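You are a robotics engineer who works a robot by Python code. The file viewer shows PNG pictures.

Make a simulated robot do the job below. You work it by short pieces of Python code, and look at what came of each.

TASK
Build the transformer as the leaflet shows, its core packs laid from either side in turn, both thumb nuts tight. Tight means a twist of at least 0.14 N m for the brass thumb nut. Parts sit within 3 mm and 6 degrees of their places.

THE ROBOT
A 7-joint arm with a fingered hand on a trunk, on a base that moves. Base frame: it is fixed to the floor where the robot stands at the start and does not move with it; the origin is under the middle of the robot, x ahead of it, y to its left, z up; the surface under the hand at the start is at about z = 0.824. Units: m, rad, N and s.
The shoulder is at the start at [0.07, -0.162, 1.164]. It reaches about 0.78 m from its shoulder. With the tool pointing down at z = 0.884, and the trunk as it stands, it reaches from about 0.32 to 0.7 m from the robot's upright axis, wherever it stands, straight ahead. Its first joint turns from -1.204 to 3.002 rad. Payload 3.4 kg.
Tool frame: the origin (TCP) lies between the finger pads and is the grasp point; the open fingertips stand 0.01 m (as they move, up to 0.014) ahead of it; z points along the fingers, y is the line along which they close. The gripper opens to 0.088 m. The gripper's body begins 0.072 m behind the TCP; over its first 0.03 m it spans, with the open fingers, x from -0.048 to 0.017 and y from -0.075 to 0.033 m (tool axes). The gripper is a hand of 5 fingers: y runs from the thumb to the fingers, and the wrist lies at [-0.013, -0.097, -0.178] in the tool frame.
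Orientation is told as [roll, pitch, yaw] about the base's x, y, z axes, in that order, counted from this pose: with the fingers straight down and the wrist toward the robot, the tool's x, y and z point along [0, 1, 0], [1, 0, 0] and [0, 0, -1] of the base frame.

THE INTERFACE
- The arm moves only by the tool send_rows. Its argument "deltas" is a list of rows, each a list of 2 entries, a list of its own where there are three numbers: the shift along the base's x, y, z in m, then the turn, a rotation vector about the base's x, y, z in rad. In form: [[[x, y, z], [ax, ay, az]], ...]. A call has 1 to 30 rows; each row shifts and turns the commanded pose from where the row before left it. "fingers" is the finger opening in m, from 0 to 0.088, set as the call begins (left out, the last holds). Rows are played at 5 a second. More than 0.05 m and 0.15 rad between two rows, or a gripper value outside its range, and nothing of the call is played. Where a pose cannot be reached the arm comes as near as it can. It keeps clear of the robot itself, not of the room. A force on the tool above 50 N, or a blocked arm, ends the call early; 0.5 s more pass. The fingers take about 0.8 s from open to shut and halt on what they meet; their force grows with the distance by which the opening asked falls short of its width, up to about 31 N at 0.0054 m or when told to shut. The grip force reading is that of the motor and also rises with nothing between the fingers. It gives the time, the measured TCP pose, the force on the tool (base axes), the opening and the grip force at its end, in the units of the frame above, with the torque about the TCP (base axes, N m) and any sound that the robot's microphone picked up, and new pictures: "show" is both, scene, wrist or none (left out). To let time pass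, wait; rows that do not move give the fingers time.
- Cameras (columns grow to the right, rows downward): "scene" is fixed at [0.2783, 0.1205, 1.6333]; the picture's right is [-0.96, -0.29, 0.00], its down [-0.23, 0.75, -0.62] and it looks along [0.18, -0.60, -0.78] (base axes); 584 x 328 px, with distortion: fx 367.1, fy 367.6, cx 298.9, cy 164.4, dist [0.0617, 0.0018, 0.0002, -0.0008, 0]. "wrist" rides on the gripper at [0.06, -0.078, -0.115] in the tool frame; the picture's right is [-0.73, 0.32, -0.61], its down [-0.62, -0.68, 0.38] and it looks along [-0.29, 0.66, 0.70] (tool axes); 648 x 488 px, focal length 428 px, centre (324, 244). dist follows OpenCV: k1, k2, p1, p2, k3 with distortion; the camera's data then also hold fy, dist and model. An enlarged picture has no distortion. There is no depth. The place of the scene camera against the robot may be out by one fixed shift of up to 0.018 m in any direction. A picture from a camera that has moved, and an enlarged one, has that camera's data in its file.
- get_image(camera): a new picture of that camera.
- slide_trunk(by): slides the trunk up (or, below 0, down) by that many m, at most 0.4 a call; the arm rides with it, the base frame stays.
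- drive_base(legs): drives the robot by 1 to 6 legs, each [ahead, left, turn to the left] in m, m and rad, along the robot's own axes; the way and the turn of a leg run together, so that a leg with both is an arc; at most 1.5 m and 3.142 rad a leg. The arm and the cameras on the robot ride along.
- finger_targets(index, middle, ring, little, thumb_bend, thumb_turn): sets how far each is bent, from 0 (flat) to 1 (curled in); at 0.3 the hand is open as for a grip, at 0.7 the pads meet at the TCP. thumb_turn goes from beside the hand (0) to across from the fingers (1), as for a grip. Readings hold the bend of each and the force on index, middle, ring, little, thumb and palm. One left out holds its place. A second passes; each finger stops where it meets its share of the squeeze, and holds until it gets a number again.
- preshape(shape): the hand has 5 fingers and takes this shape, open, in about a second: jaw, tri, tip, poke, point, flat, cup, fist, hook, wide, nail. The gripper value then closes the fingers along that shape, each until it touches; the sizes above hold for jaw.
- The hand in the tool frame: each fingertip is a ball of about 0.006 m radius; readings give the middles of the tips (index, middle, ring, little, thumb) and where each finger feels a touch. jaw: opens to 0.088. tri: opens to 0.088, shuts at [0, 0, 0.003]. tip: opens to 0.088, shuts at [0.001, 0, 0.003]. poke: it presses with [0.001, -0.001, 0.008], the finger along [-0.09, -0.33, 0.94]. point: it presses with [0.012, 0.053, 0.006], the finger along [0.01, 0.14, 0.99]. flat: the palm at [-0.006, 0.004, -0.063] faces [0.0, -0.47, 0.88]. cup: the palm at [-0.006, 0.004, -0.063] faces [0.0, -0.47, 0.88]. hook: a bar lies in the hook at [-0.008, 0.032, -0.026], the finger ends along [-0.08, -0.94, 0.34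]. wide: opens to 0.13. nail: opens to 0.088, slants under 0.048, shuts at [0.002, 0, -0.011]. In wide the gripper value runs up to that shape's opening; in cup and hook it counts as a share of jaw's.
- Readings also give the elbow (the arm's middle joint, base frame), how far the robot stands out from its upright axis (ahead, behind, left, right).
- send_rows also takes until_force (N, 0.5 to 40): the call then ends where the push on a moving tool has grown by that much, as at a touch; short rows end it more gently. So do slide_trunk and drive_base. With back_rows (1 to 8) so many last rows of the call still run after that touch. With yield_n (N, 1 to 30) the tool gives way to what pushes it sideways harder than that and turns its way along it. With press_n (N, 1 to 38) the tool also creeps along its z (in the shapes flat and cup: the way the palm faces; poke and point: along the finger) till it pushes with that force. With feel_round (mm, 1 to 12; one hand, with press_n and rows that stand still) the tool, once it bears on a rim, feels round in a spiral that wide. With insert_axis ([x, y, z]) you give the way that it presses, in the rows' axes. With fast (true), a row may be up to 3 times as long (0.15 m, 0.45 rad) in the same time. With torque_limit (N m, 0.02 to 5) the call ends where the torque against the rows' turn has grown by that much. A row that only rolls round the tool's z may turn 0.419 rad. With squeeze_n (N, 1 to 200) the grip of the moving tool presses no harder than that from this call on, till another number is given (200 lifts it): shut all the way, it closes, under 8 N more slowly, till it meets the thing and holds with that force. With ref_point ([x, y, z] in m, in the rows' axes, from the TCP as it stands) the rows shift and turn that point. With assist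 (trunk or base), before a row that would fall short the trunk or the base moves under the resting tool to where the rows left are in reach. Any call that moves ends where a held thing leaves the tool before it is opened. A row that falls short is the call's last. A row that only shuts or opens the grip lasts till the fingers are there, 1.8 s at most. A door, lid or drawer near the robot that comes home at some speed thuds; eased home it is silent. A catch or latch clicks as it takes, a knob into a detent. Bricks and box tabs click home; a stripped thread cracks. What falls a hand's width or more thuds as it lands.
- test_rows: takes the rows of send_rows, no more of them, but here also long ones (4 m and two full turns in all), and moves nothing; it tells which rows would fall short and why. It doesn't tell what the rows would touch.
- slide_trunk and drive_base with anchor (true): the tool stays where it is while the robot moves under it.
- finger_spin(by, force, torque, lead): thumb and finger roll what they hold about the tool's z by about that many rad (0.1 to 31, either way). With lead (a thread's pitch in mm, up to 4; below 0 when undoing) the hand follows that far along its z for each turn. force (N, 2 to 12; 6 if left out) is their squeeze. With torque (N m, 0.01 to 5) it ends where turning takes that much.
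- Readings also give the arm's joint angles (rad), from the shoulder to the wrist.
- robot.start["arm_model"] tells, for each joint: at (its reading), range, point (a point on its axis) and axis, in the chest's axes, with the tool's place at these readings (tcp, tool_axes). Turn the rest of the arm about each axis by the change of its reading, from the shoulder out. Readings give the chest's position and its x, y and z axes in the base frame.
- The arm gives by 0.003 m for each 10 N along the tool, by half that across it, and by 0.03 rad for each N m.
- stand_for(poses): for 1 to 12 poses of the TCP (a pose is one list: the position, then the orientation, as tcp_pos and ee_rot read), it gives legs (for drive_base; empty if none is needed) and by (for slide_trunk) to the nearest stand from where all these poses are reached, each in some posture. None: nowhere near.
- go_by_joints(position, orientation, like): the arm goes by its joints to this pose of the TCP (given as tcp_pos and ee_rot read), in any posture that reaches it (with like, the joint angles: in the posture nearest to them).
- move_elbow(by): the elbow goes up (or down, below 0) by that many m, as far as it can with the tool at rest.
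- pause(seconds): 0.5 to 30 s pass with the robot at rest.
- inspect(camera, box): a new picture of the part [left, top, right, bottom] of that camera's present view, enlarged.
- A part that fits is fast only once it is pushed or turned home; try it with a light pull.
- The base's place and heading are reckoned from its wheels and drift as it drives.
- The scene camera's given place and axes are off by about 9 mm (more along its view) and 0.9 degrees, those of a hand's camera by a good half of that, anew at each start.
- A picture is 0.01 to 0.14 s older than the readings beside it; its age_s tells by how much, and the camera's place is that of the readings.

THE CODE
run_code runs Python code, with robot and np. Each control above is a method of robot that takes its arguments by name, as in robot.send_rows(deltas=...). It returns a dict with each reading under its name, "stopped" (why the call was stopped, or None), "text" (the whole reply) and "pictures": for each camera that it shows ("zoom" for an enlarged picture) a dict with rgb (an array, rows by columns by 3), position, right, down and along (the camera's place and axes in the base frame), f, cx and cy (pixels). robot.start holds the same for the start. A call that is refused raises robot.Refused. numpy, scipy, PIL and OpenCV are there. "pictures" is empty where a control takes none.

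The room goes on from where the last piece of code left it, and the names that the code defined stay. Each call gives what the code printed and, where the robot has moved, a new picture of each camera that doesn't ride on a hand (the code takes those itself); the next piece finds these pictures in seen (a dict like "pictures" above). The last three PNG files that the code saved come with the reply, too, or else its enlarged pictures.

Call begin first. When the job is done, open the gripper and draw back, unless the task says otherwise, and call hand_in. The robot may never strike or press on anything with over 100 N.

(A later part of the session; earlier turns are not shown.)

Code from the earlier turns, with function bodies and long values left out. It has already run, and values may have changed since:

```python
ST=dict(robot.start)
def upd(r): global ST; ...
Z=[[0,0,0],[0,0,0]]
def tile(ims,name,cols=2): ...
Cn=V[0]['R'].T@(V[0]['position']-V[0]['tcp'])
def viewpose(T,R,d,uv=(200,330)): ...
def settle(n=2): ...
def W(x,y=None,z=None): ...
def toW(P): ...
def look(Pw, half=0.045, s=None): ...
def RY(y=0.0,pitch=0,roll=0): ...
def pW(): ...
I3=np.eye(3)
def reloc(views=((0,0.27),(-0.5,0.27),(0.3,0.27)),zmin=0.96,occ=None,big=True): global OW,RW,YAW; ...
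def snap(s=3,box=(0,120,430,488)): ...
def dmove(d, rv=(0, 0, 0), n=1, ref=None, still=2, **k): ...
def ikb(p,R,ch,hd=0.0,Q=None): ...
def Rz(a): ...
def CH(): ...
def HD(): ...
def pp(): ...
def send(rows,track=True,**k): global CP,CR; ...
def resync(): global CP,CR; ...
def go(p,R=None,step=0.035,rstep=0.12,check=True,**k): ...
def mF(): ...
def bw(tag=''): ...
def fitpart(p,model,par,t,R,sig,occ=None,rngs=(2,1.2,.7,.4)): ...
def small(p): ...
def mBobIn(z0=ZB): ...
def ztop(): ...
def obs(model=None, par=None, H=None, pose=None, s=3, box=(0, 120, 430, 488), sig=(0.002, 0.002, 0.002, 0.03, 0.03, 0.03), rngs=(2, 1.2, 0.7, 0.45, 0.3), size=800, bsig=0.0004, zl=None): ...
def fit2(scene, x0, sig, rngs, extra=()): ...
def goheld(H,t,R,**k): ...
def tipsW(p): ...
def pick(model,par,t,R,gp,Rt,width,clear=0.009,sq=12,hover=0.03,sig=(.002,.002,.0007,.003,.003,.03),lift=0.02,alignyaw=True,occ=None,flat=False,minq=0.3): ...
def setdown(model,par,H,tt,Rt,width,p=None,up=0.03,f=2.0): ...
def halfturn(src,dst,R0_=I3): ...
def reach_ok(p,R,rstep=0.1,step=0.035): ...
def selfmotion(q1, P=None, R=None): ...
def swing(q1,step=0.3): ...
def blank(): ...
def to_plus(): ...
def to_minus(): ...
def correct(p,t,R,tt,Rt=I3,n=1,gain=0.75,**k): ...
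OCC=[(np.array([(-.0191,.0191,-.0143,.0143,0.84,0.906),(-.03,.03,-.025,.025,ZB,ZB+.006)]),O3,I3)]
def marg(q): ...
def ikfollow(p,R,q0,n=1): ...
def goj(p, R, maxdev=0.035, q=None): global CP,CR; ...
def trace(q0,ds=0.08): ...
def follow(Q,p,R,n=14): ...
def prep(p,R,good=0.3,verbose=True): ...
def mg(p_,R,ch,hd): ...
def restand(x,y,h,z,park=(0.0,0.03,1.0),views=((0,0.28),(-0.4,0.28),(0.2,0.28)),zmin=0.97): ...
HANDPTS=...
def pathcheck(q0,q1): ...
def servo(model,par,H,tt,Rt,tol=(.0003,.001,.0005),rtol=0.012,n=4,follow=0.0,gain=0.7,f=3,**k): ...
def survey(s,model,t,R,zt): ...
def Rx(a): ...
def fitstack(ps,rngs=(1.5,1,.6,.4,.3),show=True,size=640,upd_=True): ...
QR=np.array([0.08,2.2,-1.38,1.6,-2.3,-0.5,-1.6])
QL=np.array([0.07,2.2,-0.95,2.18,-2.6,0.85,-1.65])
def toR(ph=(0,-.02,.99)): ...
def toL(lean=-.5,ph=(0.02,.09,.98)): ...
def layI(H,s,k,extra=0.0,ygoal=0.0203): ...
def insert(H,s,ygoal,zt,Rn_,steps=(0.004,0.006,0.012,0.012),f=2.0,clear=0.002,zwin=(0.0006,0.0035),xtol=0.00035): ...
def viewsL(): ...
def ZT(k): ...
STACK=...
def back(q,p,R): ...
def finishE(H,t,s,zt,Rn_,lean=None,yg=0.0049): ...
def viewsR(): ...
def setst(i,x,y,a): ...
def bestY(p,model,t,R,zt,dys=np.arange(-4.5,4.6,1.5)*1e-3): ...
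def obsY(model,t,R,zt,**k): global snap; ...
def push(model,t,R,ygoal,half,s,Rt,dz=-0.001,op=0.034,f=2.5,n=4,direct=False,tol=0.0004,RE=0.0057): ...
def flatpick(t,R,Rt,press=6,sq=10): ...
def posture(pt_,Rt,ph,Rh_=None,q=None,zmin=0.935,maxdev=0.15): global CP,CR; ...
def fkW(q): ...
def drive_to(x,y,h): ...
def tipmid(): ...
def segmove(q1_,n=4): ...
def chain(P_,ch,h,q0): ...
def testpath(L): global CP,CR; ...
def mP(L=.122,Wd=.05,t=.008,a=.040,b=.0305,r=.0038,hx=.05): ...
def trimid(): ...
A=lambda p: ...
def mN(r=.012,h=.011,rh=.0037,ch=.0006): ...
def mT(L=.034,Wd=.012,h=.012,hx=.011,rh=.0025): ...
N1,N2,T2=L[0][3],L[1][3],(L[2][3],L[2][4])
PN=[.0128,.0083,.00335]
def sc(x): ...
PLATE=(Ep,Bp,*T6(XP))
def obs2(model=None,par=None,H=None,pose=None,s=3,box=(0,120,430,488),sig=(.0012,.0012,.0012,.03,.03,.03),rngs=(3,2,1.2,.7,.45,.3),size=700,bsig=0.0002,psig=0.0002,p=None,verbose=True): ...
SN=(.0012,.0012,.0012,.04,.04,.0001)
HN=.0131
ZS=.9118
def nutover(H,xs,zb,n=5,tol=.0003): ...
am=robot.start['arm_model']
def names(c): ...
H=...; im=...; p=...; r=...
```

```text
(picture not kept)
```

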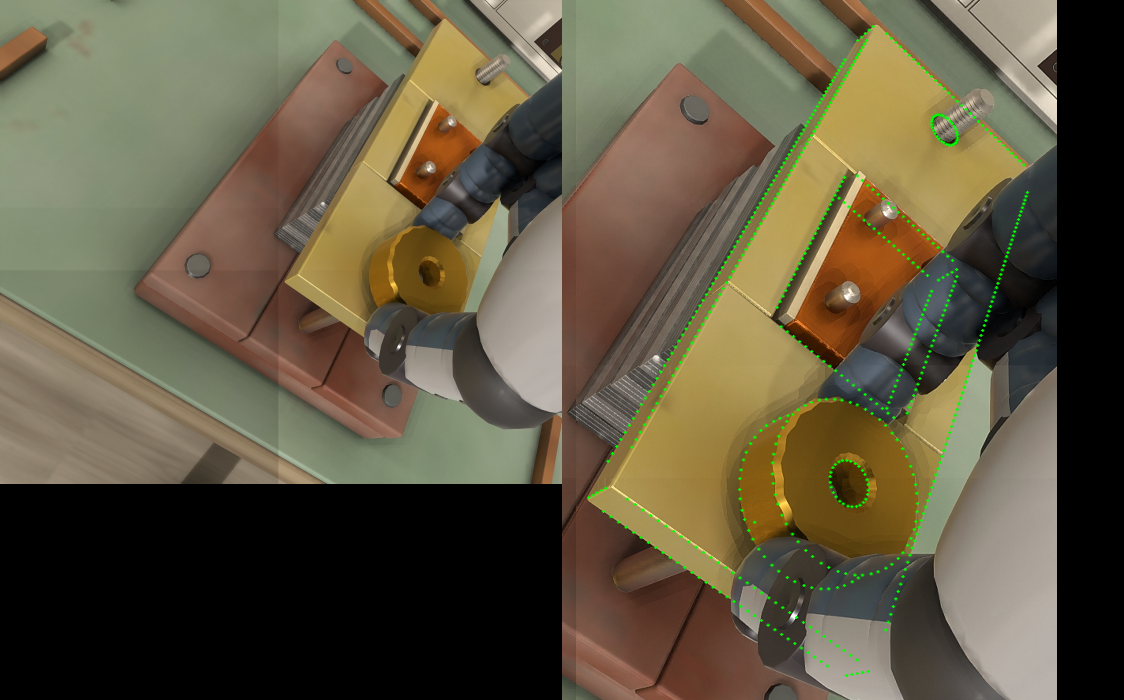

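```python
blank()
send([Z]*4,fingers=0.031)
SN2=(.0004,.0004,.003,.01,.01,.0001)
def nutz(xs,z0,**k):
    p,t,R,H,xb,im=obs2(mN,PN,pose=([xs,0,z0],I3),sig=SN2,**k); return p,t,R,H,im
def centre(xs,z0,dz=0.0007,n=4):
    for i in range(n+1):
        p,t,R,H,im=nutz(xs,z0); z0=t[2]; e=np.array([xs,0,t[2]-dz])-p['tW']; print('   off',np.round(e*1000,1))
        if (np.abs(e[:2]).max()<0.0005 and abs(e[2])<0.0008) or i==n: break
        dmove(e*0.7,until_force=2); settle(1)
    return p,t,R,H,im
p,t,R,H,im=centre(-.05,.9166); z_a=t[2]
r=upd(robot.finger_spin(by=6.28,lead=1.0,torque=0.08)); print(r['text']); resync()
p,t,R,H,im2=nutz(-.05,z_a-0.001); print('descent',(z_a-t[2])*1000); bw()
tile([im,im2],'a.png')
```

```text
cam [-1.  -0.1  0.1] bob [-0.62 -0.54] plate [ -0.4  -0.3 898.6  -3.7   4.1] [(89, 128), (59, 64), (223, 238), (67, 74)] part [-49.77  -0.15 917.22] [-0.0025  0.0003 -0.    ]
   off [ 1.  -1.6  1.5]
cam [-0.1  0.8 -0.3] bob [-0.59 -0.53] plate [ -0.4  -0.3 898.6  -3.8   3.8] [(97, 134), (59, 64), (224, 239), (70, 76)] part [-49.78  -0.12 917.23] [-0.0034 -0.0009  0.    ]
   off [ 0.  -0.9  0.9]
cam [-0.1  0.8 -0.3] bob [-0.62 -0.54] plate [ -0.4  -0.3 898.6  -3.9   4.2] [(99, 131), (61, 66), (226, 240), (72, 78)] part [-49.82  -0.1  917.32] [-0.0029 -0.0004  0.    ]
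   off [ 0.4 -0.6  0.4]
cam [0.1 0.4 0. ] bob [-0.59 -0.55] plate [ -0.4  -0.3 898.6  -3.6   4.4] [(103, 133), (60, 66), (232, 242), (79, 88)] part [-49.77  -0.19 917.23] [-0.0019  0.     -0.    ]
   off [-0.6  0.2 -0.2]
cam [ 0.1  0.4 -0.1] bob [-0.59 -0.54] plate [ -0.4  -0.3 898.6  -3.5   4. ] [(92, 133), (60, 66), (234, 245), (75, 86)] part [-49.79  -0.12 917.28] [-0.0014 -0.0002  0.    ]
   off [-0.3  0.5  0.3]
time: 1383.6
tcp_pos: [0.3764, -0.3678, 0.9148]
ee_rot: [0.003, 0.0, -0.179]
wrist_force: [0.4, 0.9, 0.1]
mean force: [0.91, -0.25, -0.06]
moment: [-0.01, -0.01, -0.01]
grip_width: 0.0274
grasp_force: 0.1
shape: tip
bend: [0.57, 0.95, 0.97, 0.99, 0.59, 1.0]
finger forces: [0.1, 0.1, 0.0, 0.1, 0.0, 0.1]
fingertips: [[0.0034, 0.0204, 0.0047], [-0.0068, -0.0034, -0.043], [-0.0213, -0.0055, -0.0484], [-0.0298, -0.0078, -0.0554], [-0.0042, -0.0204, 0.0029]]
joint angles: [0.518, 2.145, -1.485, 1.88, -2.588, 0.049, -1.649]
elbow: [0.1127, -0.3192, 1.2916]
trunk travel left (down, up): [-0.655, 0.285]
robot x, y, heading: [-0.0342, 0.092, 0.348]
stands out: [0.272, 0.261, 0.261, 0.627]
chest position: [-0.0353, 0.0886, 1.1691]
chest axes: [[0.9402, 0.3407, 0.0006], [-0.3407, 0.9402, 0.0027], [0.0004, -0.0027, 1.0]]
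fingers rolled: 6.266
strokes: 9
cam [-1.2  0.5  0.8] bob [-0.62 -0.55] plate [ -0.4  -0.3 898.6  -3.4   4.3] [(104, 128), (57, 62), (235, 249), (83, 92)] part [-49.7   -0.18 915.9 ] [-0.004 -0.003  0.   ]
descent 1.3840462043660517
 W [-49.5  -0.8 914.8] [0.003 0.    0.002] F [ 0.9 -0.1 -0.1] w 0.0274 g 0.1  fingers rolled: 6.266 strokes: 9
at 1384 s; pictures: scene, z.png, a.png
```

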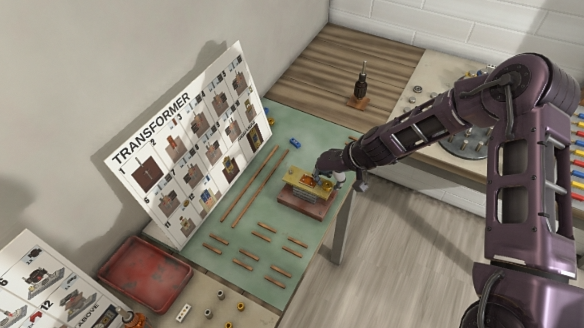

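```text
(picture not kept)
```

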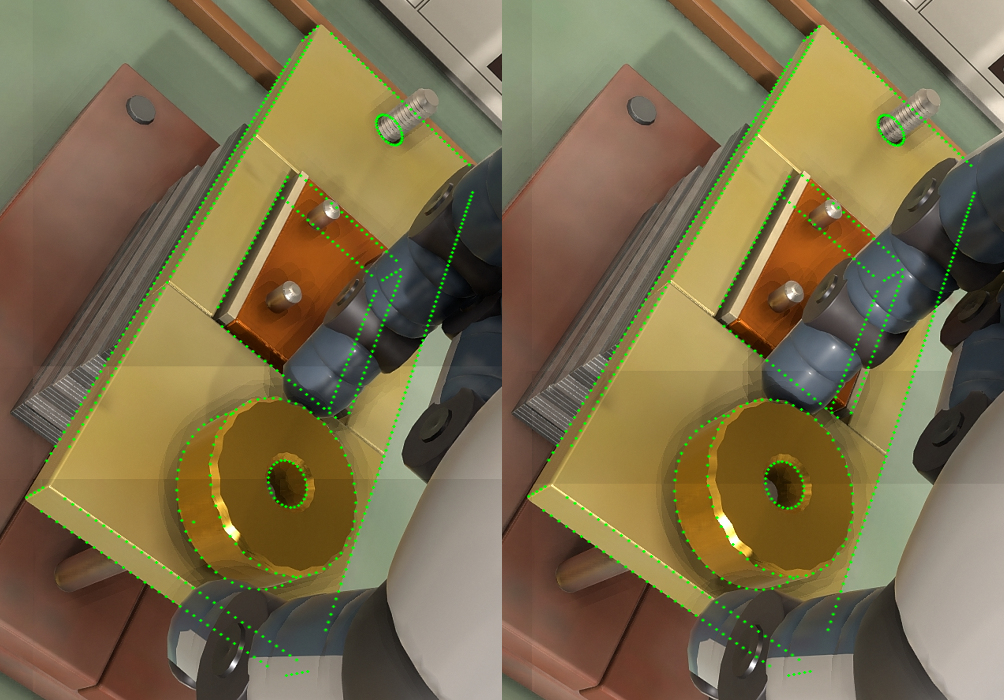

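```python
blank()
z_a=t[2]
r=upd(robot.finger_spin(by=12.56,lead=1.4,torque=0.08)); print(r['text'].split('chest axes')[1][70:]); resync()
p,t,R,H,im2=nutz(-.05,z_a-0.0028); print('descent',(z_a-t[2])*1000); bw()
tile([im2],'a.png')
```

```text
27, 1.0]]
fingers rolled: 12.531
strokes: 18
cam [0.  0.2 0.3] bob [-0.61 -0.54] plate [ -0.4  -0.3 898.6  -3.5   4.3] [(102, 128), (54, 61), (231, 247), (88, 94)] part [-49.71  -0.2  913.27] [-0.0025 -0.004   0.    ]
descent 2.6246572931186707
 W [-50.6  -0.8 912.5] [0.003 0.    0.002] F [ 0.1 -0.1 -0.1] w 0.0236 g 0.1  fingers rolled: 12.531 strokes: 18
at 1422 s; pictures: scene, z.png, a.png
```

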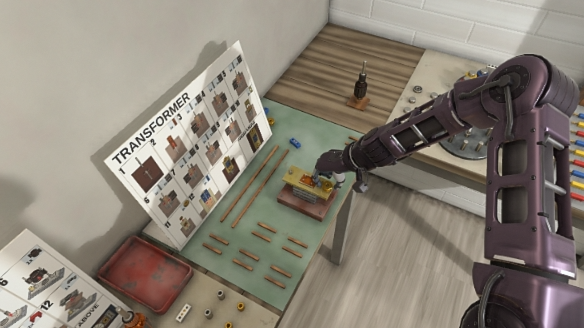

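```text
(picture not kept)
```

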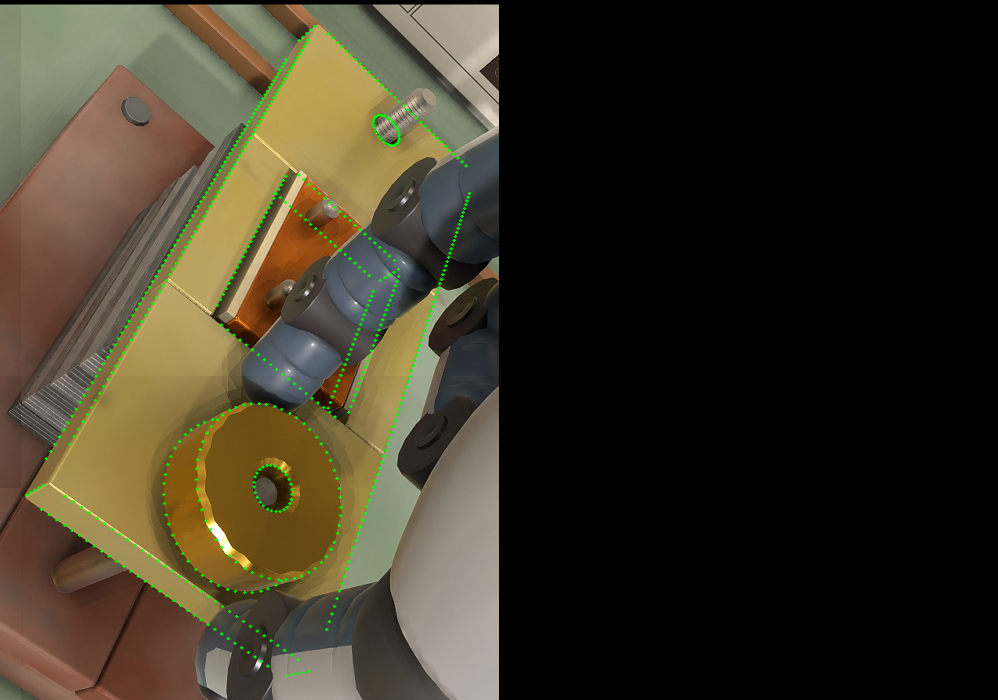

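```python
blank()
z_a=t[2]
r=upd(robot.finger_spin(by=5.0,lead=1.0,torque=0.05)); print(r['text'].split('chest axes')[1][70:]); resync()
p,t,R,H,im2=nutz(-.05,z_a-0.001); print('descent',(z_a-t[2])*1000); bw(); ZN1=t[2]
send([Z]*3,fingers=0.036); dmove([0,0,0.03],n=4)
go([-.09,-.03,.935],RY(0,-.45,0),step=0.02); zs=look([-.05,0,.903],0.022)
tile([im2,A(zs)],'a.png')
```

```text
27, 1.0]]
fingers rolled: 0.698
strokes: 1
stopped: the twist at the wrist rose to the torque asked for
cam [0.  0.2 0.3] bob [-0.59 -0.53] plate [ -0.4  -0.3 898.6  -4.2   4.3] [(100, 134), (61, 66), (223, 238), (75, 85)] part [-49.76  -0.16 913.26] [-0.0019 -0.0025  0.    ]
descent 0.0136761961572196
 W [-50.6  -0.7 912.5] [0.003 0.    0.002] F [-1.1  0.1  0.2] w 0.0297 g 0.0 the twist at the wrist rose to the torque asked for fingers rolled: 0.698 strokes: 1 stopped: the twist at the wrist rose to the torque asked for
at 1430 s; pictures: scene, z.png, a.png
```

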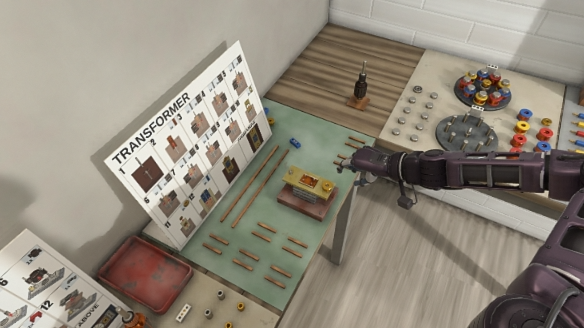

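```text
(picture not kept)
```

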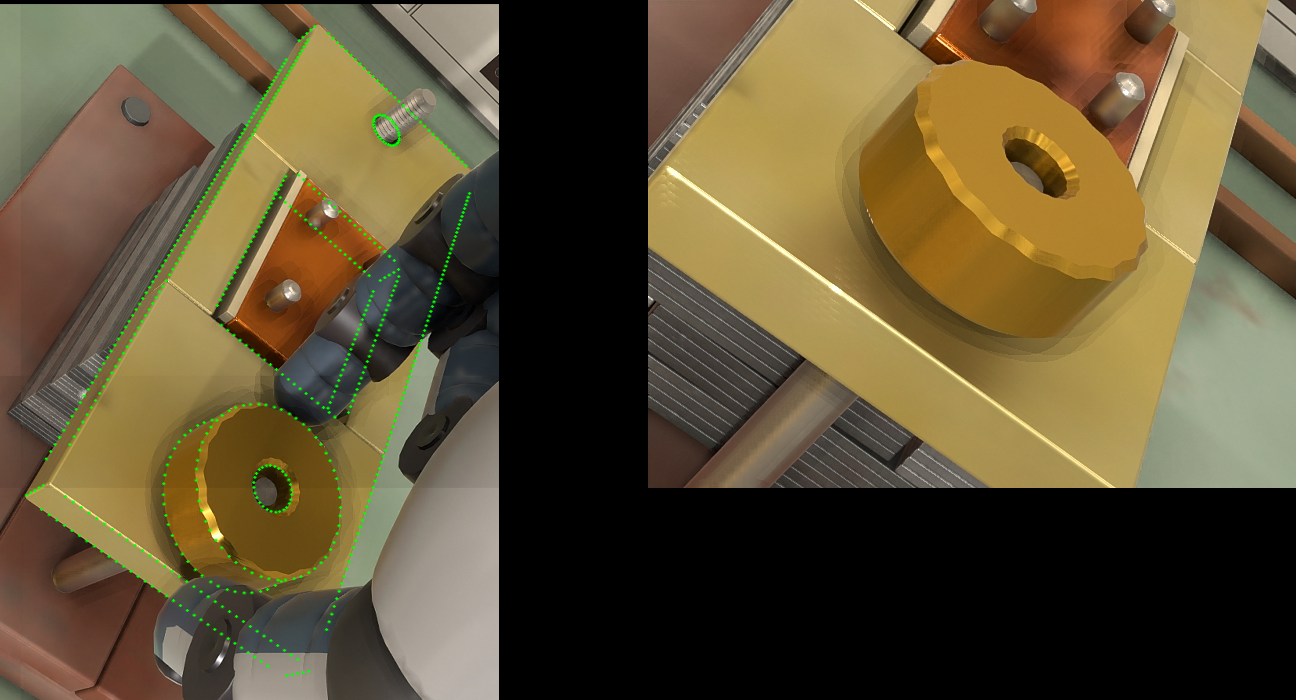

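```python
blank()
def lowviews(T,elmax=0.42,yaws=np.arange(-1.6,1.21,0.2),ds=(0.2,0.24)):
    out=[]; q0=np.array(ST['joint angles'],float)
    for yw in yaws:
        for pit in (-0.5,-0.65,-0.8):
            for uv in ((200,150),(250,230),(150,260)):
                for d in ds:
                    R=RY(yw,pit,0); pb_=viewpose(W(T),R,d,uv); pw=toW(pb_); cam=toW(pb_+R@Cn); v=cam-np.array(T); el=np.arcsin(v[2]/np.linalg.norm(v))
                    if el>elmax or el<0.1: continue
                    P=toW(pb_+HANDPTS@R.T)
                    near=(np.abs(P[:,0])<0.09)&(np.abs(P[:,1])<0.07)
                    if P[:,2].min()<0.865 or (near.any() and P[near,2].min()<0.93): continue
                    if (0.191+0.24*(P[:,2]-0.825)-P[:,0]).min()<0.04: continue
                    q,m=ikb(pb_,R,CH(),HD(),Q=np.array([q0,QR,QL],float))
                    if m>0.1: out.append((round(float(m),2),round(yw,2),pit,uv,d,round(float(el),2),np.round(pw,3).tolist(),np.round(q,2).tolist()))
    return sorted(out,reverse=True)
lv=lowviews([-.05,0,.90])
for o in lv[:14]: print(o)
print(ST['joint angles'],HANDPTS)
```

```text
(0.35, np.float64(0.4), -0.5, (250, 230), 0.24, 0.39, [-0.127, -0.06, 0.928], [1.0, 2.22, -2.19, 1.56, -2.26, -0.92, -2.52])
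(0.32, np.float64(0.2), -0.5, (200, 150), 0.2, 0.33, [-0.099, -0.081, 0.901], [1.2, 2.2, -2.25, 1.54, -2.15, -0.7, -2.56])
(0.3, np.float64(0.2), -0.5, (200, 150), 0.24, 0.33, [-0.135, -0.091, 0.914], [1.12, 2.27, -2.27, 1.57, -2.16, -0.79, -2.56])
(0.27, np.float64(0.6), -0.5, (250, 230), 0.24, 0.39, [-0.113, -0.074, 0.928], [1.07, 2.1, -2.23, 1.26, -2.47, -1.14, -2.34])
(0.26, np.float64(0.4), -0.5, (200, 150), 0.24, 0.33, [-0.115, -0.106, 0.914], [1.21, 2.14, -2.3, 1.25, -2.43, -1.0, -2.32])
(0.25, np.float64(0.4), -0.8, (150, 260), 0.24, 0.29, [-0.113, -0.087, 0.944], [1.47, 2.28, -2.32, 1.29, -2.47, -1.1, -2.36])
(0.23, np.float64(0.4), -0.65, (250, 230), 0.24, 0.25, [-0.13, -0.061, 0.914], [1.34, 2.28, -2.34, 1.47, -2.41, -0.96, -2.48])
(0.23, np.float64(0.2), -0.8, (150, 260), 0.2, 0.29, [-0.091, -0.065, 0.932], [1.47, 2.33, -2.3, 1.57, -2.21, -0.8, -2.65])
(0.2, np.float64(0.2), -0.65, (200, 150), 0.24, 0.18, [-0.136, -0.091, 0.899], [1.45, 2.36, -2.37, 1.48, -2.35, -0.81, -2.53])
(0.19, np.float64(0.2), -0.5, (250, 230), 0.24, 0.39, [-0.137, -0.043, 0.928], [1.11, 2.38, -2.17, 1.82, -2.1, -0.62, -2.7])
(0.19, np.float64(0.2), -0.8, (150, 260), 0.24, 0.29, [-0.129, -0.072, 0.944], [1.35, 2.38, -2.32, 1.61, -2.16, -0.92, -2.67])
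(0.17, np.float64(0.6), -0.65, (250, 230), 0.24, 0.25, [-0.116, -0.076, 0.914], [1.45, 2.14, -2.4, 1.14, -2.61, -1.22, -2.3])
(0.16, np.float64(0.2), -0.65, (250, 230), 0.24, 0.25, [-0.14, -0.044, 0.914], [1.33, 2.41, -2.31, 1.75, -2.17, -0.73, -2.74])
(0.14, np.float64(0.4), -0.65, (200, 150), 0.24, 0.18, [-0.116, -0.107, 0.899], [1.56, 2.21, -2.42, 1.14, -2.58, -1.07, -2.29])
[1.51, 2.487, -2.004, 1.984, -2.88, 0.052, -1.97] [[ 0.     0.04   0.01 ]
 [ 0.    -0.04   0.01 ]
 [ 0.08  -0.078 -0.115]
 [-0.048  0.    -0.04 ]
 [ 0.     0.055 -0.06 ]
 [ 0.03   0.     0.01 ]
 [-0.03   0.     0.01 ]]
at 1430 s; pictures: z.png
```

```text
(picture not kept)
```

```python
blank()
go([-.135,-.06,.935],RY(0.3,-.5,0),step=0.02); print(ST['joint angles'])
go([-.135,-.055,.917],RY(0.3,-.6,0),step=0.02); print(ST['joint angles'])
zs=look([-.05,0,.903],0.018); zs2=look([-.03,0,.872],0.034)
tile([A(zs),A(zs2)],'a.png')
```

```text
[1.333, 2.454, -2.1, 1.682, -2.742, -0.604, -2.182]
[1.419, 2.463, -2.176, 1.663, -2.642, -0.661, -2.323]
at 1432 s; pictures: scene, z.png, a.png
```

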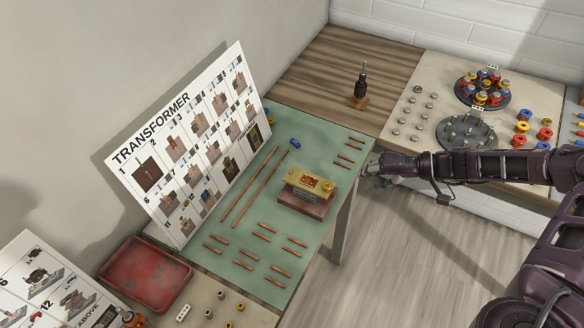

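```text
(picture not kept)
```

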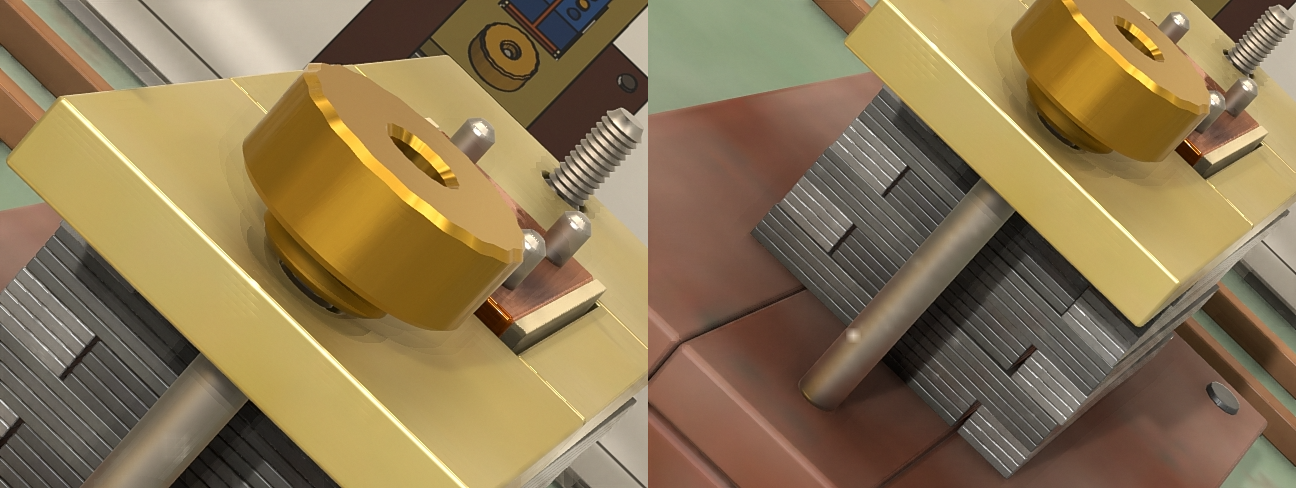

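```python
blank()
go([-.12,-.05,.96],RY(0.2,-.3,0),step=0.02); go([-.03,0,.99],RY(0),step=0.03); print(ST['joint angles'])
q,m=ikfollow(W(0,.03,1.01),RY(0),QR,n=2); print(np.round(q,2),m)
go([0,.04,1.01],RY(0)); print(ST['joint angles'])
drive_to(0.02,-0.2,0.42); print(ST['joint angles'])
go([.12,-.17,1.01],RY(0.05)); r=upd(robot.slide_trunk(by=1.11-CH()[2])); resync(); print(CH(),pW(),ST['joint angles'])
```

```text
[0.106, 2.353, -1.257, 1.859, -2.182, -0.188, -1.799]
[-0.01  2.39 -1.1   1.83 -2.32 -0.18 -1.55] 0.17990803901069174
[-0.033, 2.414, -1.084, 1.881, -2.14, -0.154, -1.705]
None [0.0173, -0.1983, 0.423] [ 0.126 -0.197  1.009]
[-0.033, 2.414, -1.084, 1.881, -2.14, -0.154, -1.705]
[ 0.0194 -0.2007  1.1113] [ 0.11937337 -0.17012408  0.9497    ] [0.042, 2.41, -1.023, 1.983, -1.972, 0.0, -1.868]
at 1441 s; pictures: scene, z.png
```

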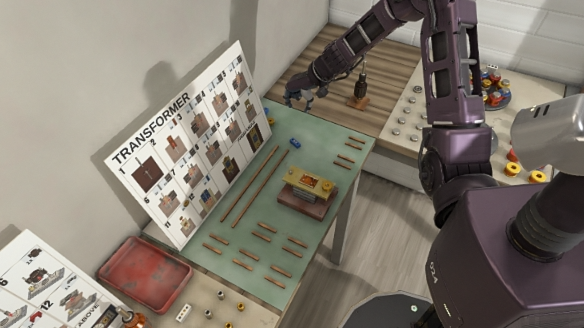

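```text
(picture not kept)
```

```python
blank()
upd(robot.preshape(shape='tip')); send([Z]*3,fingers=0.034)
go([.19,-.2,.895],RY(0.1)); print(ST['joint angles'])
p=snap(2,(0,120,430,488)); t,R,q,im0=fitpart(p,mN,PN,N2,I3,(.005,.005,.0005,.003,.003,.0001),rngs=(14,10,7,4,3,2,1.2,.7,.4)); print(np.round(t*1000,1),q)
tile([small(p),im0],'a.png'); N2n=t
```

```text
[-0.358, 2.241, -0.888, 1.595, -2.014, -0.232, -1.772]
[ 223.6 -184.7  837.3] [(80, 115)]
at 1445 s; pictures: scene, z.png, a.png
```

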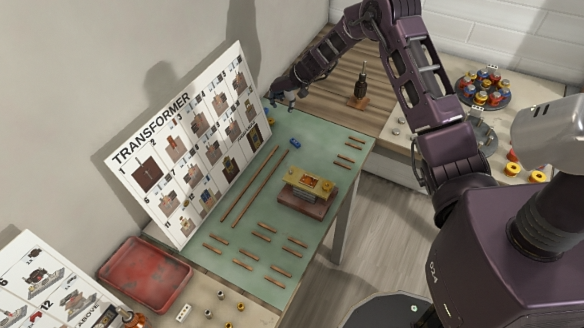

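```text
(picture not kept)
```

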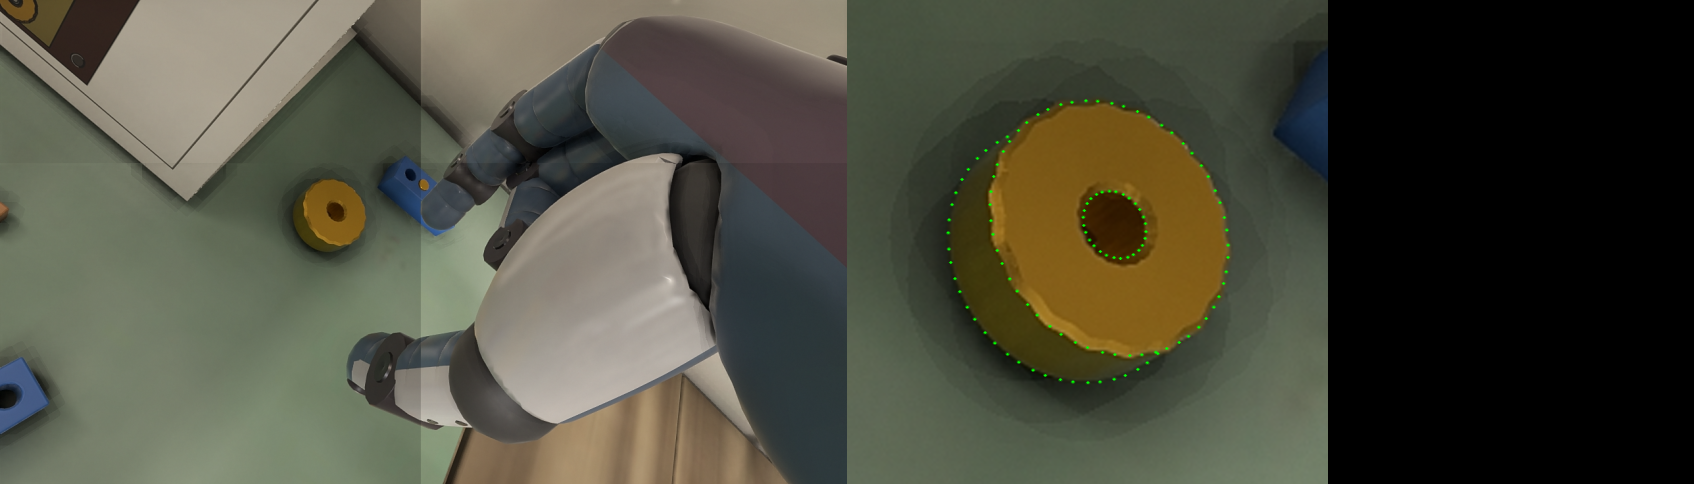

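```python
blank()
p,t,R,H,im=pick(mN,PN,[N2n[0],N2n[1],.8377],I3,[0,0,-.0036],RY(0.1),0.0256,clear=0.004,sq=8,alignyaw=False,sig=(.002,.002,.0007,.003,.003,.0001),hover=0.025)
print(ST['joint angles'])
tile([small(p),im],'a.png')
```

```text
seen [ 225.1 -184.9  837.4] [-0.0009 -0.0005  0.    ] [(68, 115)]
off [-1.5 -0.6 -3. ] [(68, 115)]
off [ 0.1  0.3 -0.5] [(72, 116)]
shut W [ 222.5 -185.1  837.9] [ 0.003 -0.001  0.094] F [-0.1  0.   0.1] w 0.0221 g 8.5  touch: [[0.0013, 0.0127, 0.0026], -, -, -, [-0.0004, -0.0104, 0.0023]]
lifted W [ 225.8 -183.4  857.8] [ 0.003 -0.001  0.098] F [-0.1 -0.1 -0.4] w 0.0221 g 8.4  touch: [[0.001, 0.0132, 0.0034], -, -, -, [-0.0002, -0.0105, 0.0022]]
[0.0009, 0.0168, 0.0029] [-0.0001, -0.0151, 0.002]
in hand [ 0.1  1.6 -0.3] at [ 226.6 -184.   857.9] [-0.0129  0.0066  0.0026] [(57, 115)]
[-0.607, 2.166, -0.667, 1.431, -2.028, -0.213, -1.705]
at 1455 s; pictures: scene, z.png, a.png
```

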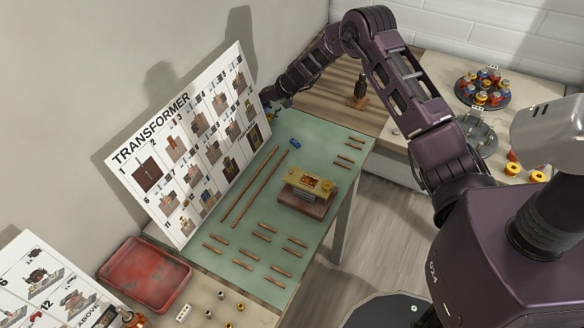

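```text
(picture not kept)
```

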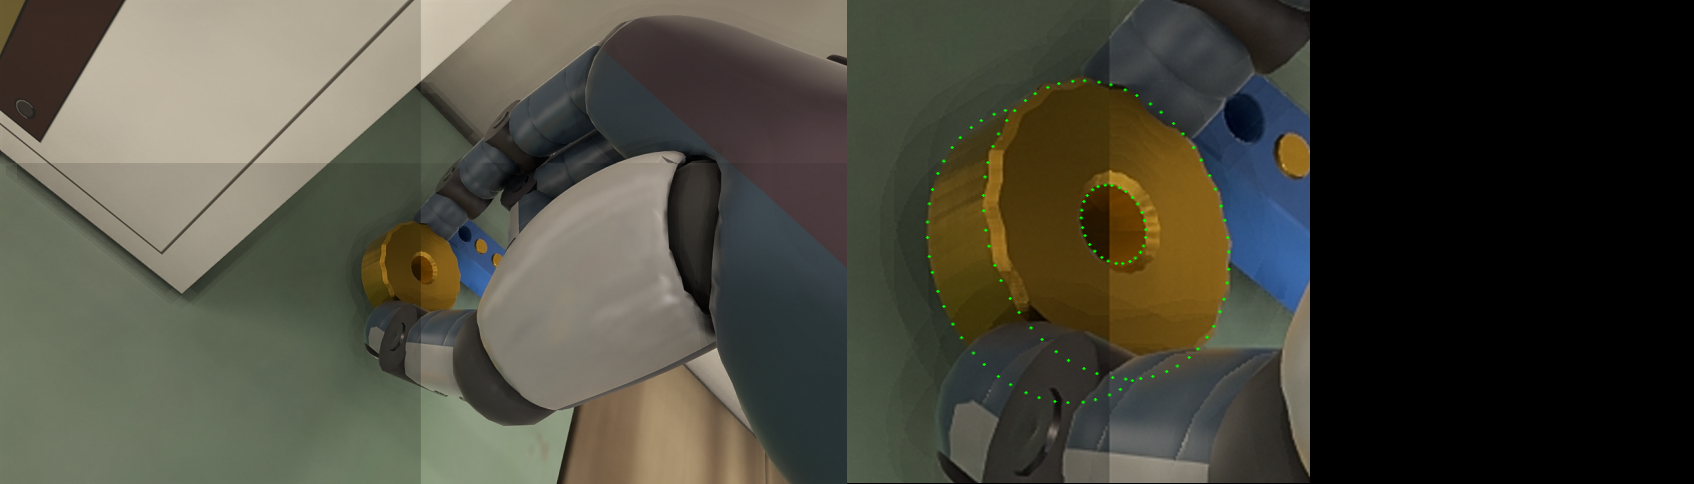

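```python
blank()
go([.19,-.19,.90],None,step=0.015); go([.11,-.17,.945],RY(0.05),step=0.02)
r=upd(robot.slide_trunk(by=1.17-CH()[2])); resync(); print(pW())
drive_to(-0.04,0.09,0.35); bw(); print(ST['joint angles'])
go([0,-.03,1.0],RY(0),step=0.025)
FIX=[(*mN(*PN),np.array([-.05,0,.9133]),I3)]
OCC2=OCC+[(s[1],s[2],s[3]) for s in STACK+FIX]+[(PLATE[1],PLATE[2],PLATE[3])]
ims=reloc(views=((0,0.28),(-0.4,0.28),(0.2,0.28)),zmin=0.97,occ=OCC2); resync(); print(ST['joint angles'],CH()); bw()
go([.05,0,.96],RY(0),step=0.02); print(ST['joint angles'],prep([.05,0,.912],RY(0)))
go([.05,0,.937],RY(0),step=0.008)
p,t,R,H,im=nutover(H,.05,ZS+.0025); bw()
tile([ims[0],small(p),im],'a.png',3)
```

```text
[ 0.10940944 -0.17011357  1.0049    ]
None [-0.0414, 0.0931, 0.348] [-0.024  0.067  1.004]
 W [ -24.5   67.2 1004.2] [-0.004  0.002 -0.02 ] F [-0.2  0.1 -1.1] w 0.0197 g 8.0  touch: [[-0.0003, 0.0116, 0.0028], -, -, -, [0.0, -0.0111, 0.0031]]
[0.168, 2.367, -1.054, 2.019, -1.895, 0.094, -2.018]
[-1.79  0.61  1.94] [(184, 253), (108, 165), (188, 266)]
[-0.06  0.03 -0.07] [(184, 251), (105, 161), (188, 265)]
[[ 0.7  0.  -0.7  0.5  0.3 -0.1]
 [-0.5 -0.2  0.5 -1.8  0.8  0.8]
 [-0.2  0.2 -0.5  0.1  1.1 -0.7]] [ 0.42351624 -0.37494355  0.        ] -0.17872368551092166
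[-0.108, 2.295, -1.295, 1.621, -2.161, -0.569, -1.902] [-0.0423  0.0915  1.1714]
 W [-24.9 -29.  989.3] [ 0.002 -0.002  0.2  ] F [-0.1  0.1 -0.4] w 0.0196 g 7.8  touch: [[-0.0004, 0.0131, 0.0025], -, -, -, [-0.0002, -0.0115, 0.0024]]
prep: now 0.44 best 0.44 k 0 [-0.37  2.07 -0.87  1.47 -2.08 -0.22 -1.79]
[-0.374, 2.234, -0.96, 1.518, -2.077, -0.328, -1.689] 0.4357764975293422
cam [-0.5 -0.6 -0.3] bob [-0.46 -0.55] plate [ -0.3  -0.4 898.4   1.    3.1] [(62, 68), (57, 59), (140, 171), (60, 65)] part [ 51.38  -2.29 936.75] [-0.0276  0.004  -0.0962]
     bottom [ 51.29  -2.65 923.65] in hand [-0.5  1.   0.1]
cam [-0.8 -0.1 -0.2] bob [-0.49 -0.51] plate [ -0.3  -0.4 898.4   1.2   2.8] [(43, 46), (53, 56), (141, 157), (59, 65)] part [ 50.71   0.29 927.5 ] [-0.0257 -0.0012 -0.0964]
     bottom [ 50.69  -0.05 914.41] in hand [-0.5  1.1  0.3]
cam [-0.8 -0.1 -0.2] bob [-0.49 -0.51] plate [ -0.3  -0.4 898.4   1.1   3. ] [(44, 46), (54, 56), (139, 158), (58, 65)] part [ 50.74   0.28 927.5 ] [-0.0249 -0.0017 -0.0964]
     bottom [ 50.73  -0.05 914.4 ] in hand [-0.6  1.1  0.3]
cam [-1.2 -0.4  0. ] bob [-0.48 -0.52] plate [ -0.3  -0.4 898.4   1.1   3. ] [(42, 44), (55, 58), (143, 158), (59, 65)] part [ 49.87   0.57 927.89] [-0.0249 -0.0014 -0.0966]
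     bottom [ 49.85   0.24 914.79] in hand [-0.5  1.   0.3]
 W [ 50.2   1.9 928.3] [ 0.002  0.003 -0.002] F [-0.1  0.4 -0.6] w 0.0196 g 7.8  touch: [[-0.0003, 0.0126, 0.0021], -, -, -, [-0.0002, -0.0111, 0.0035]]
at 1476 s; pictures: scene, z.png, a.png
```

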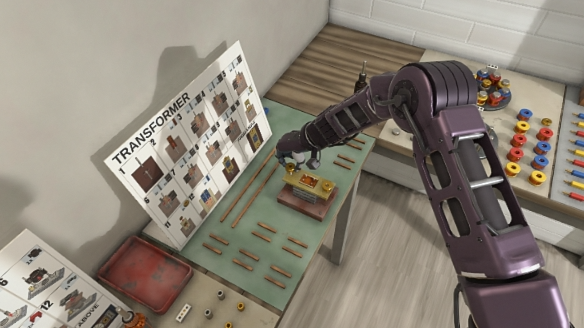

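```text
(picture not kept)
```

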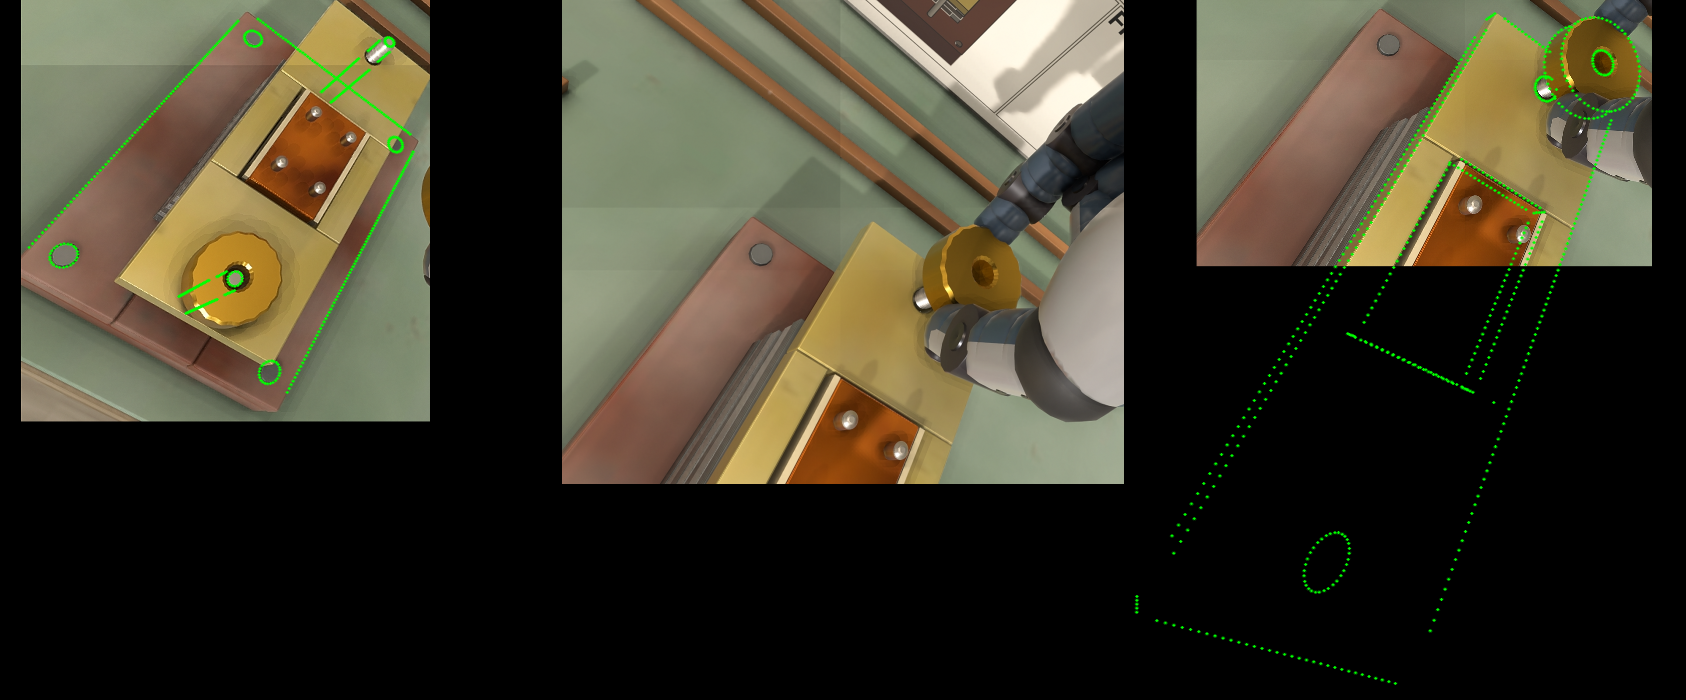

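```python
blank()
b=t+R@[0,0,-HN]
for i in range(9):
    e=(np.array([.05,0])-b[:2])*0.4
    r=dmove([e[0],e[1],-0.002 if b[2]>0.9055 else -0.001],n=2,until_force=2); settle(2); bw()
    p,t,R,H,xb,im=obs2(mN,PN,H,sig=SN); b=t+R@[0,0,-HN]; print('     bottom',np.round(b*1000,2),'in hand',np.round(H[0]*1000,1))
    if ST['mean force'][2]>0.6 or b[2]<0.9025: break
tile([small(p),im],'a.png')
```

```text
W [ 48.4   0.5 923.9] [ 0.004  0.003 -0.002] F [-0.3  0.2 -0.4] w 0.0196 g 7.7  touch: [[0.0004, 0.0135, 0.0028], -, -, -, [0.0, -0.011, 0.0029]]
cam [ 0.1 -0.7  0.7] bob [-0.5  -0.52] plate [ -0.2  -0.4 898.4   1.3   2.8] [(42, 44), (56, 59), (138, 150), (60, 65)] part [ 49.52  -0.3  925.36] [-0.0264  0.0021 -0.0972]
     bottom [ 49.46  -0.64 912.27] in hand [-0.5  1.   0.2]
 W [ 50.1   1.  924.3] [ 0.004  0.003 -0.002] F [-0.1 -0.2 -0.5] w 0.0196 g 7.9  touch: [[0.0001, 0.0132, 0.0022], -, -, -, [-0.0002, -0.0106, 0.0035]]
cam [-1.1  0.1 -0.2] bob [-0.5  -0.56] plate [ -0.3  -0.4 898.4   1.    3.3] [(39, 40), (54, 57), (136, 144), (60, 65)] part [ 49.91   0.6  923.73] [-0.0266  0.0033 -0.0963]
     bottom [ 49.84   0.26 910.64] in hand [-0.5  1.   0.2]
 W [ 50.5  -0.1 923.4] [ 0.002  0.003 -0.002] F [0.6 0.2 0.3] w 0.0196 g 8.0  touch: [[0.0, 0.0132, 0.0026], -, -, -, [0.0001, -0.0109, 0.0025]]
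cam [-0.6  0.   0.1] bob [-0.52 -0.54] plate [ -0.3  -0.4 898.4   0.8   3.1] [(40, 40), (55, 58), (134, 143), (59, 66)] part [ 49.91   0.14 922.5 ] [-0.0525 -0.001  -0.0967]
     bottom [ 49.86  -0.54 909.42] in hand [-0.4  1.1 -0. ]
 W [ 49.5   1.8 919.5] [ 0.002  0.003 -0.002] F [ 0.3 -0.2 -0.4] w 0.0196 g 8.2  touch: [[0.0007, 0.0135, 0.0028], -, -, -, [-0.001, -0.011, 0.003]]
cam [-0.1 -0.5  0.1] bob [-0.51 -0.53] plate [ -0.3  -0.4 898.4   0.9   3.4] [(40, 41), (54, 57), (123, 133), (58, 62)] part [ 50.03   0.5  920.18] [-0.084   0.0053 -0.0965]
     bottom [ 49.85  -0.58 907.12] in hand [-0.5  1.   0.1]
 W [ 48.2   1.4 918.9] [ 0.002  0.003 -0.002] F [ 1.5 -0.3  0.3] w 0.0196 g 8.8  touch: [[0.0, 0.0127, 0.0029], -, -, -, [0.0003, -0.0117, 0.0033]]
cam [ 0.   0.3 -0.5] bob [-0.53 -0.54] plate [ -0.3  -0.4 898.5   0.7   2.9] [(38, 41), (54, 58), (122, 130), (54, 61)] part [ 49.85   0.93 918.73] [-0.1366 -0.0119 -0.0969]
     bottom [ 49.83  -0.86 905.76] in hand [-0.2  1.4  0. ]
 W [ 50.    1.2 916.5] [ 0.002  0.003 -0.002] F [ 1.5 -2.4  0.1] w 0.0189 g 8.3  touch: [[0.0006, 0.0135, 0.0031], -, -, -, [-0.0006, -0.0112, 0.0029]]
cam [-0.2  0.2  0. ] bob [-0.52 -0.55] plate [ -0.2  -0.4 898.5   1.    3.3] [(39, 41), (54, 57), (124, 126), (50, 58)] part [ 50.48  -0.35 916.71] [-0.0465  0.0045 -0.0974]
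     bottom [ 50.36  -0.96 903.63] in hand [-1.3  1.3  0.1]
 W [ 50.    1.4 916.2] [ 0.002  0.003 -0.002] F [ 0.8 -2.4  0.8] w 0.0189 g 7.7  touch: [[-0.0001, 0.0123, 0.0023], -, -, -, [-0.0013, -0.0108, 0.0029]]
cam [-0.2  0.2  0.1] bob [-0.51 -0.55] plate [ -0.2  -0.4 898.5   1.1   3.4] [(40, 41), (55, 57), (122, 125), (52, 57)] part [ 50.56  -0.44 916.59] [-0.0278  0.0031 -0.0974]
     bottom [ 50.48  -0.8  903.5 ] in hand [-1.5  1.3 -0.1]
at 1486 s; pictures: scene, z.png, a.png
```

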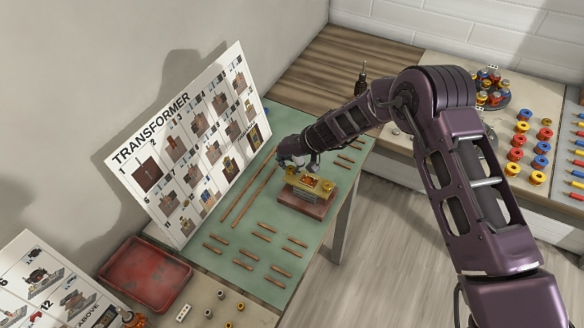

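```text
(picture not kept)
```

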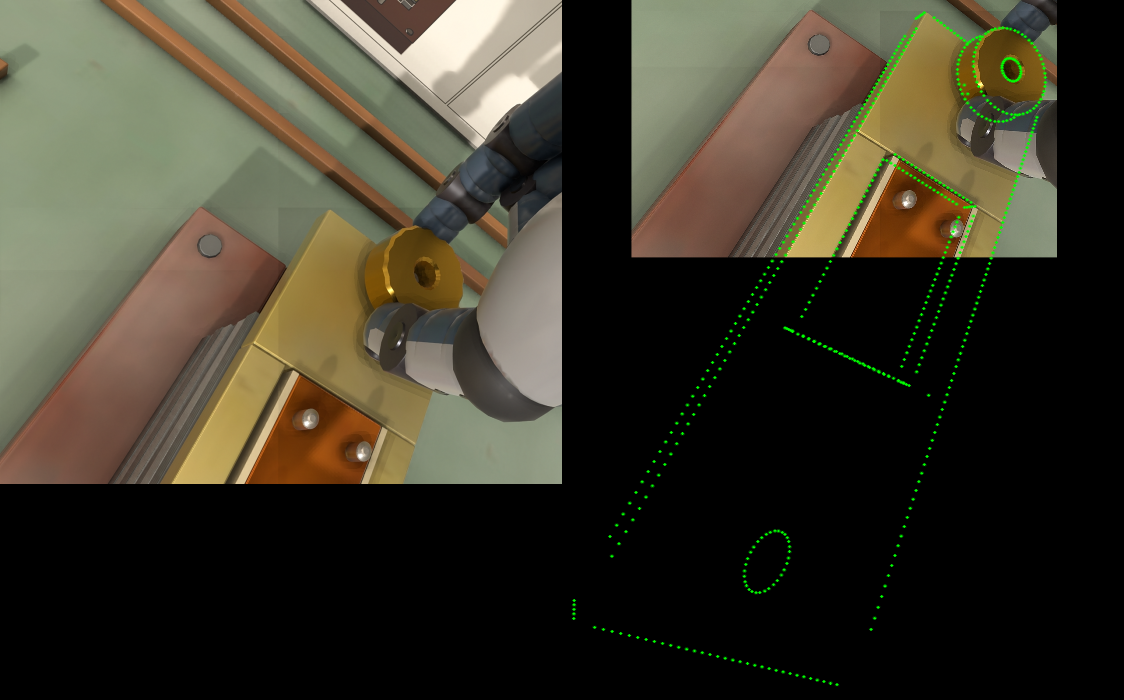

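```python
blank()
send([Z]*4,fingers=0.031)
p,t,R,H,im=centre(.05,.9170); z_a=t[2]
tail=lambda r: r['text'].split('chest axes')[1].split('\n',1)[1]
r=upd(robot.finger_spin(by=6.28,lead=1.25,torque=0.09)); print(tail(r)); resync()
p,t,R,H,im2=nutz(.05,z_a-0.0013); print('descent',(z_a-t[2])*1000); bw()
if not r['stopped'] and z_a-t[2]>0.0007:
    z_a=t[2]; r=upd(robot.finger_spin(by=12.56,lead=1.25,torque=0.09)); print(tail(r)); resync()
    p,t,R,H,im2=nutz(.05,z_a-0.0026); print('descent',(z_a-t[2])*1000); bw()
tile([small(p),im2],'a.png')
```

```text
cam [-0.2 -0.3 -0.3] bob [-0.52 -0.54] plate [ -0.3  -0.4 898.5   0.6   3.4] [(39, 41), (52, 56), (117, 123), (72, 77)] part [ 50.08  -0.22 917.22] [-0.0052 -0.0012  0.    ]
   off [ 1.  -1.8  0.3]
cam [-0.6 -0.2 -0.1] bob [-0.51 -0.53] plate [ -0.3  -0.4 898.4   0.5   3.5] [(40, 41), (51, 56), (120, 123), (73, 79)] part [ 50.1   -0.18 917.22] [-0.0032 -0.0007  0.    ]
   off [ 0.1 -0.7  0.9]
cam [-0.5 -0.2 -0.5] bob [-0.52 -0.54] plate [ -0.3  -0.4 898.5   0.3   3.5] [(38, 40), (54, 56), (116, 123), (81, 87)] part [ 50.11  -0.23 917.19] [-0.0045 -0.0003  0.    ]
   off [-0.   0.2 -0.2]
fingers rolled: 6.283
strokes: 9
cam [-0.6  0.2  0.2] bob [-0.4  -0.51] plate [ -0.6  -0.4 898.4  -0.4   4.3] [(38, 41), (54, 56), (110, 121), (82, 90)] part [ 50.36  -0.2  915.72] [-0.0055  0.0002 -0.    ]
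descent 1.4648281546489894
 W [ 51.2   0.4 915.4] [ 0.004  0.003 -0.002] F [ 0.9 -0.4  0. ] w 0.0258 g 0.0  fingers rolled: 6.283 strokes: 9
fingers rolled: 12.549
strokes: 17
cam [-0.4 -0.1  0.1] bob [-0.52 -0.54] plate [ -0.3  -0.4 898.5   0.5   3.4] [(40, 41), (53, 55), (120, 122), (83, 89)] part [ 50.15  -0.25 913.37] [-0.0062 -0.002   0.    ]
descent 2.347919560544809
 W [ 50.3  -0.  914.3] [ 0.002  0.003 -0.002] F [-0.5  0.3  0.2] w 0.0221 g 0.0  fingers rolled: 12.549 strokes: 17
at 1547 s; pictures: scene, z.png, a.png
```

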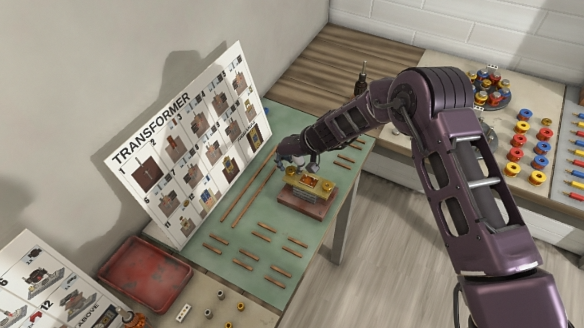

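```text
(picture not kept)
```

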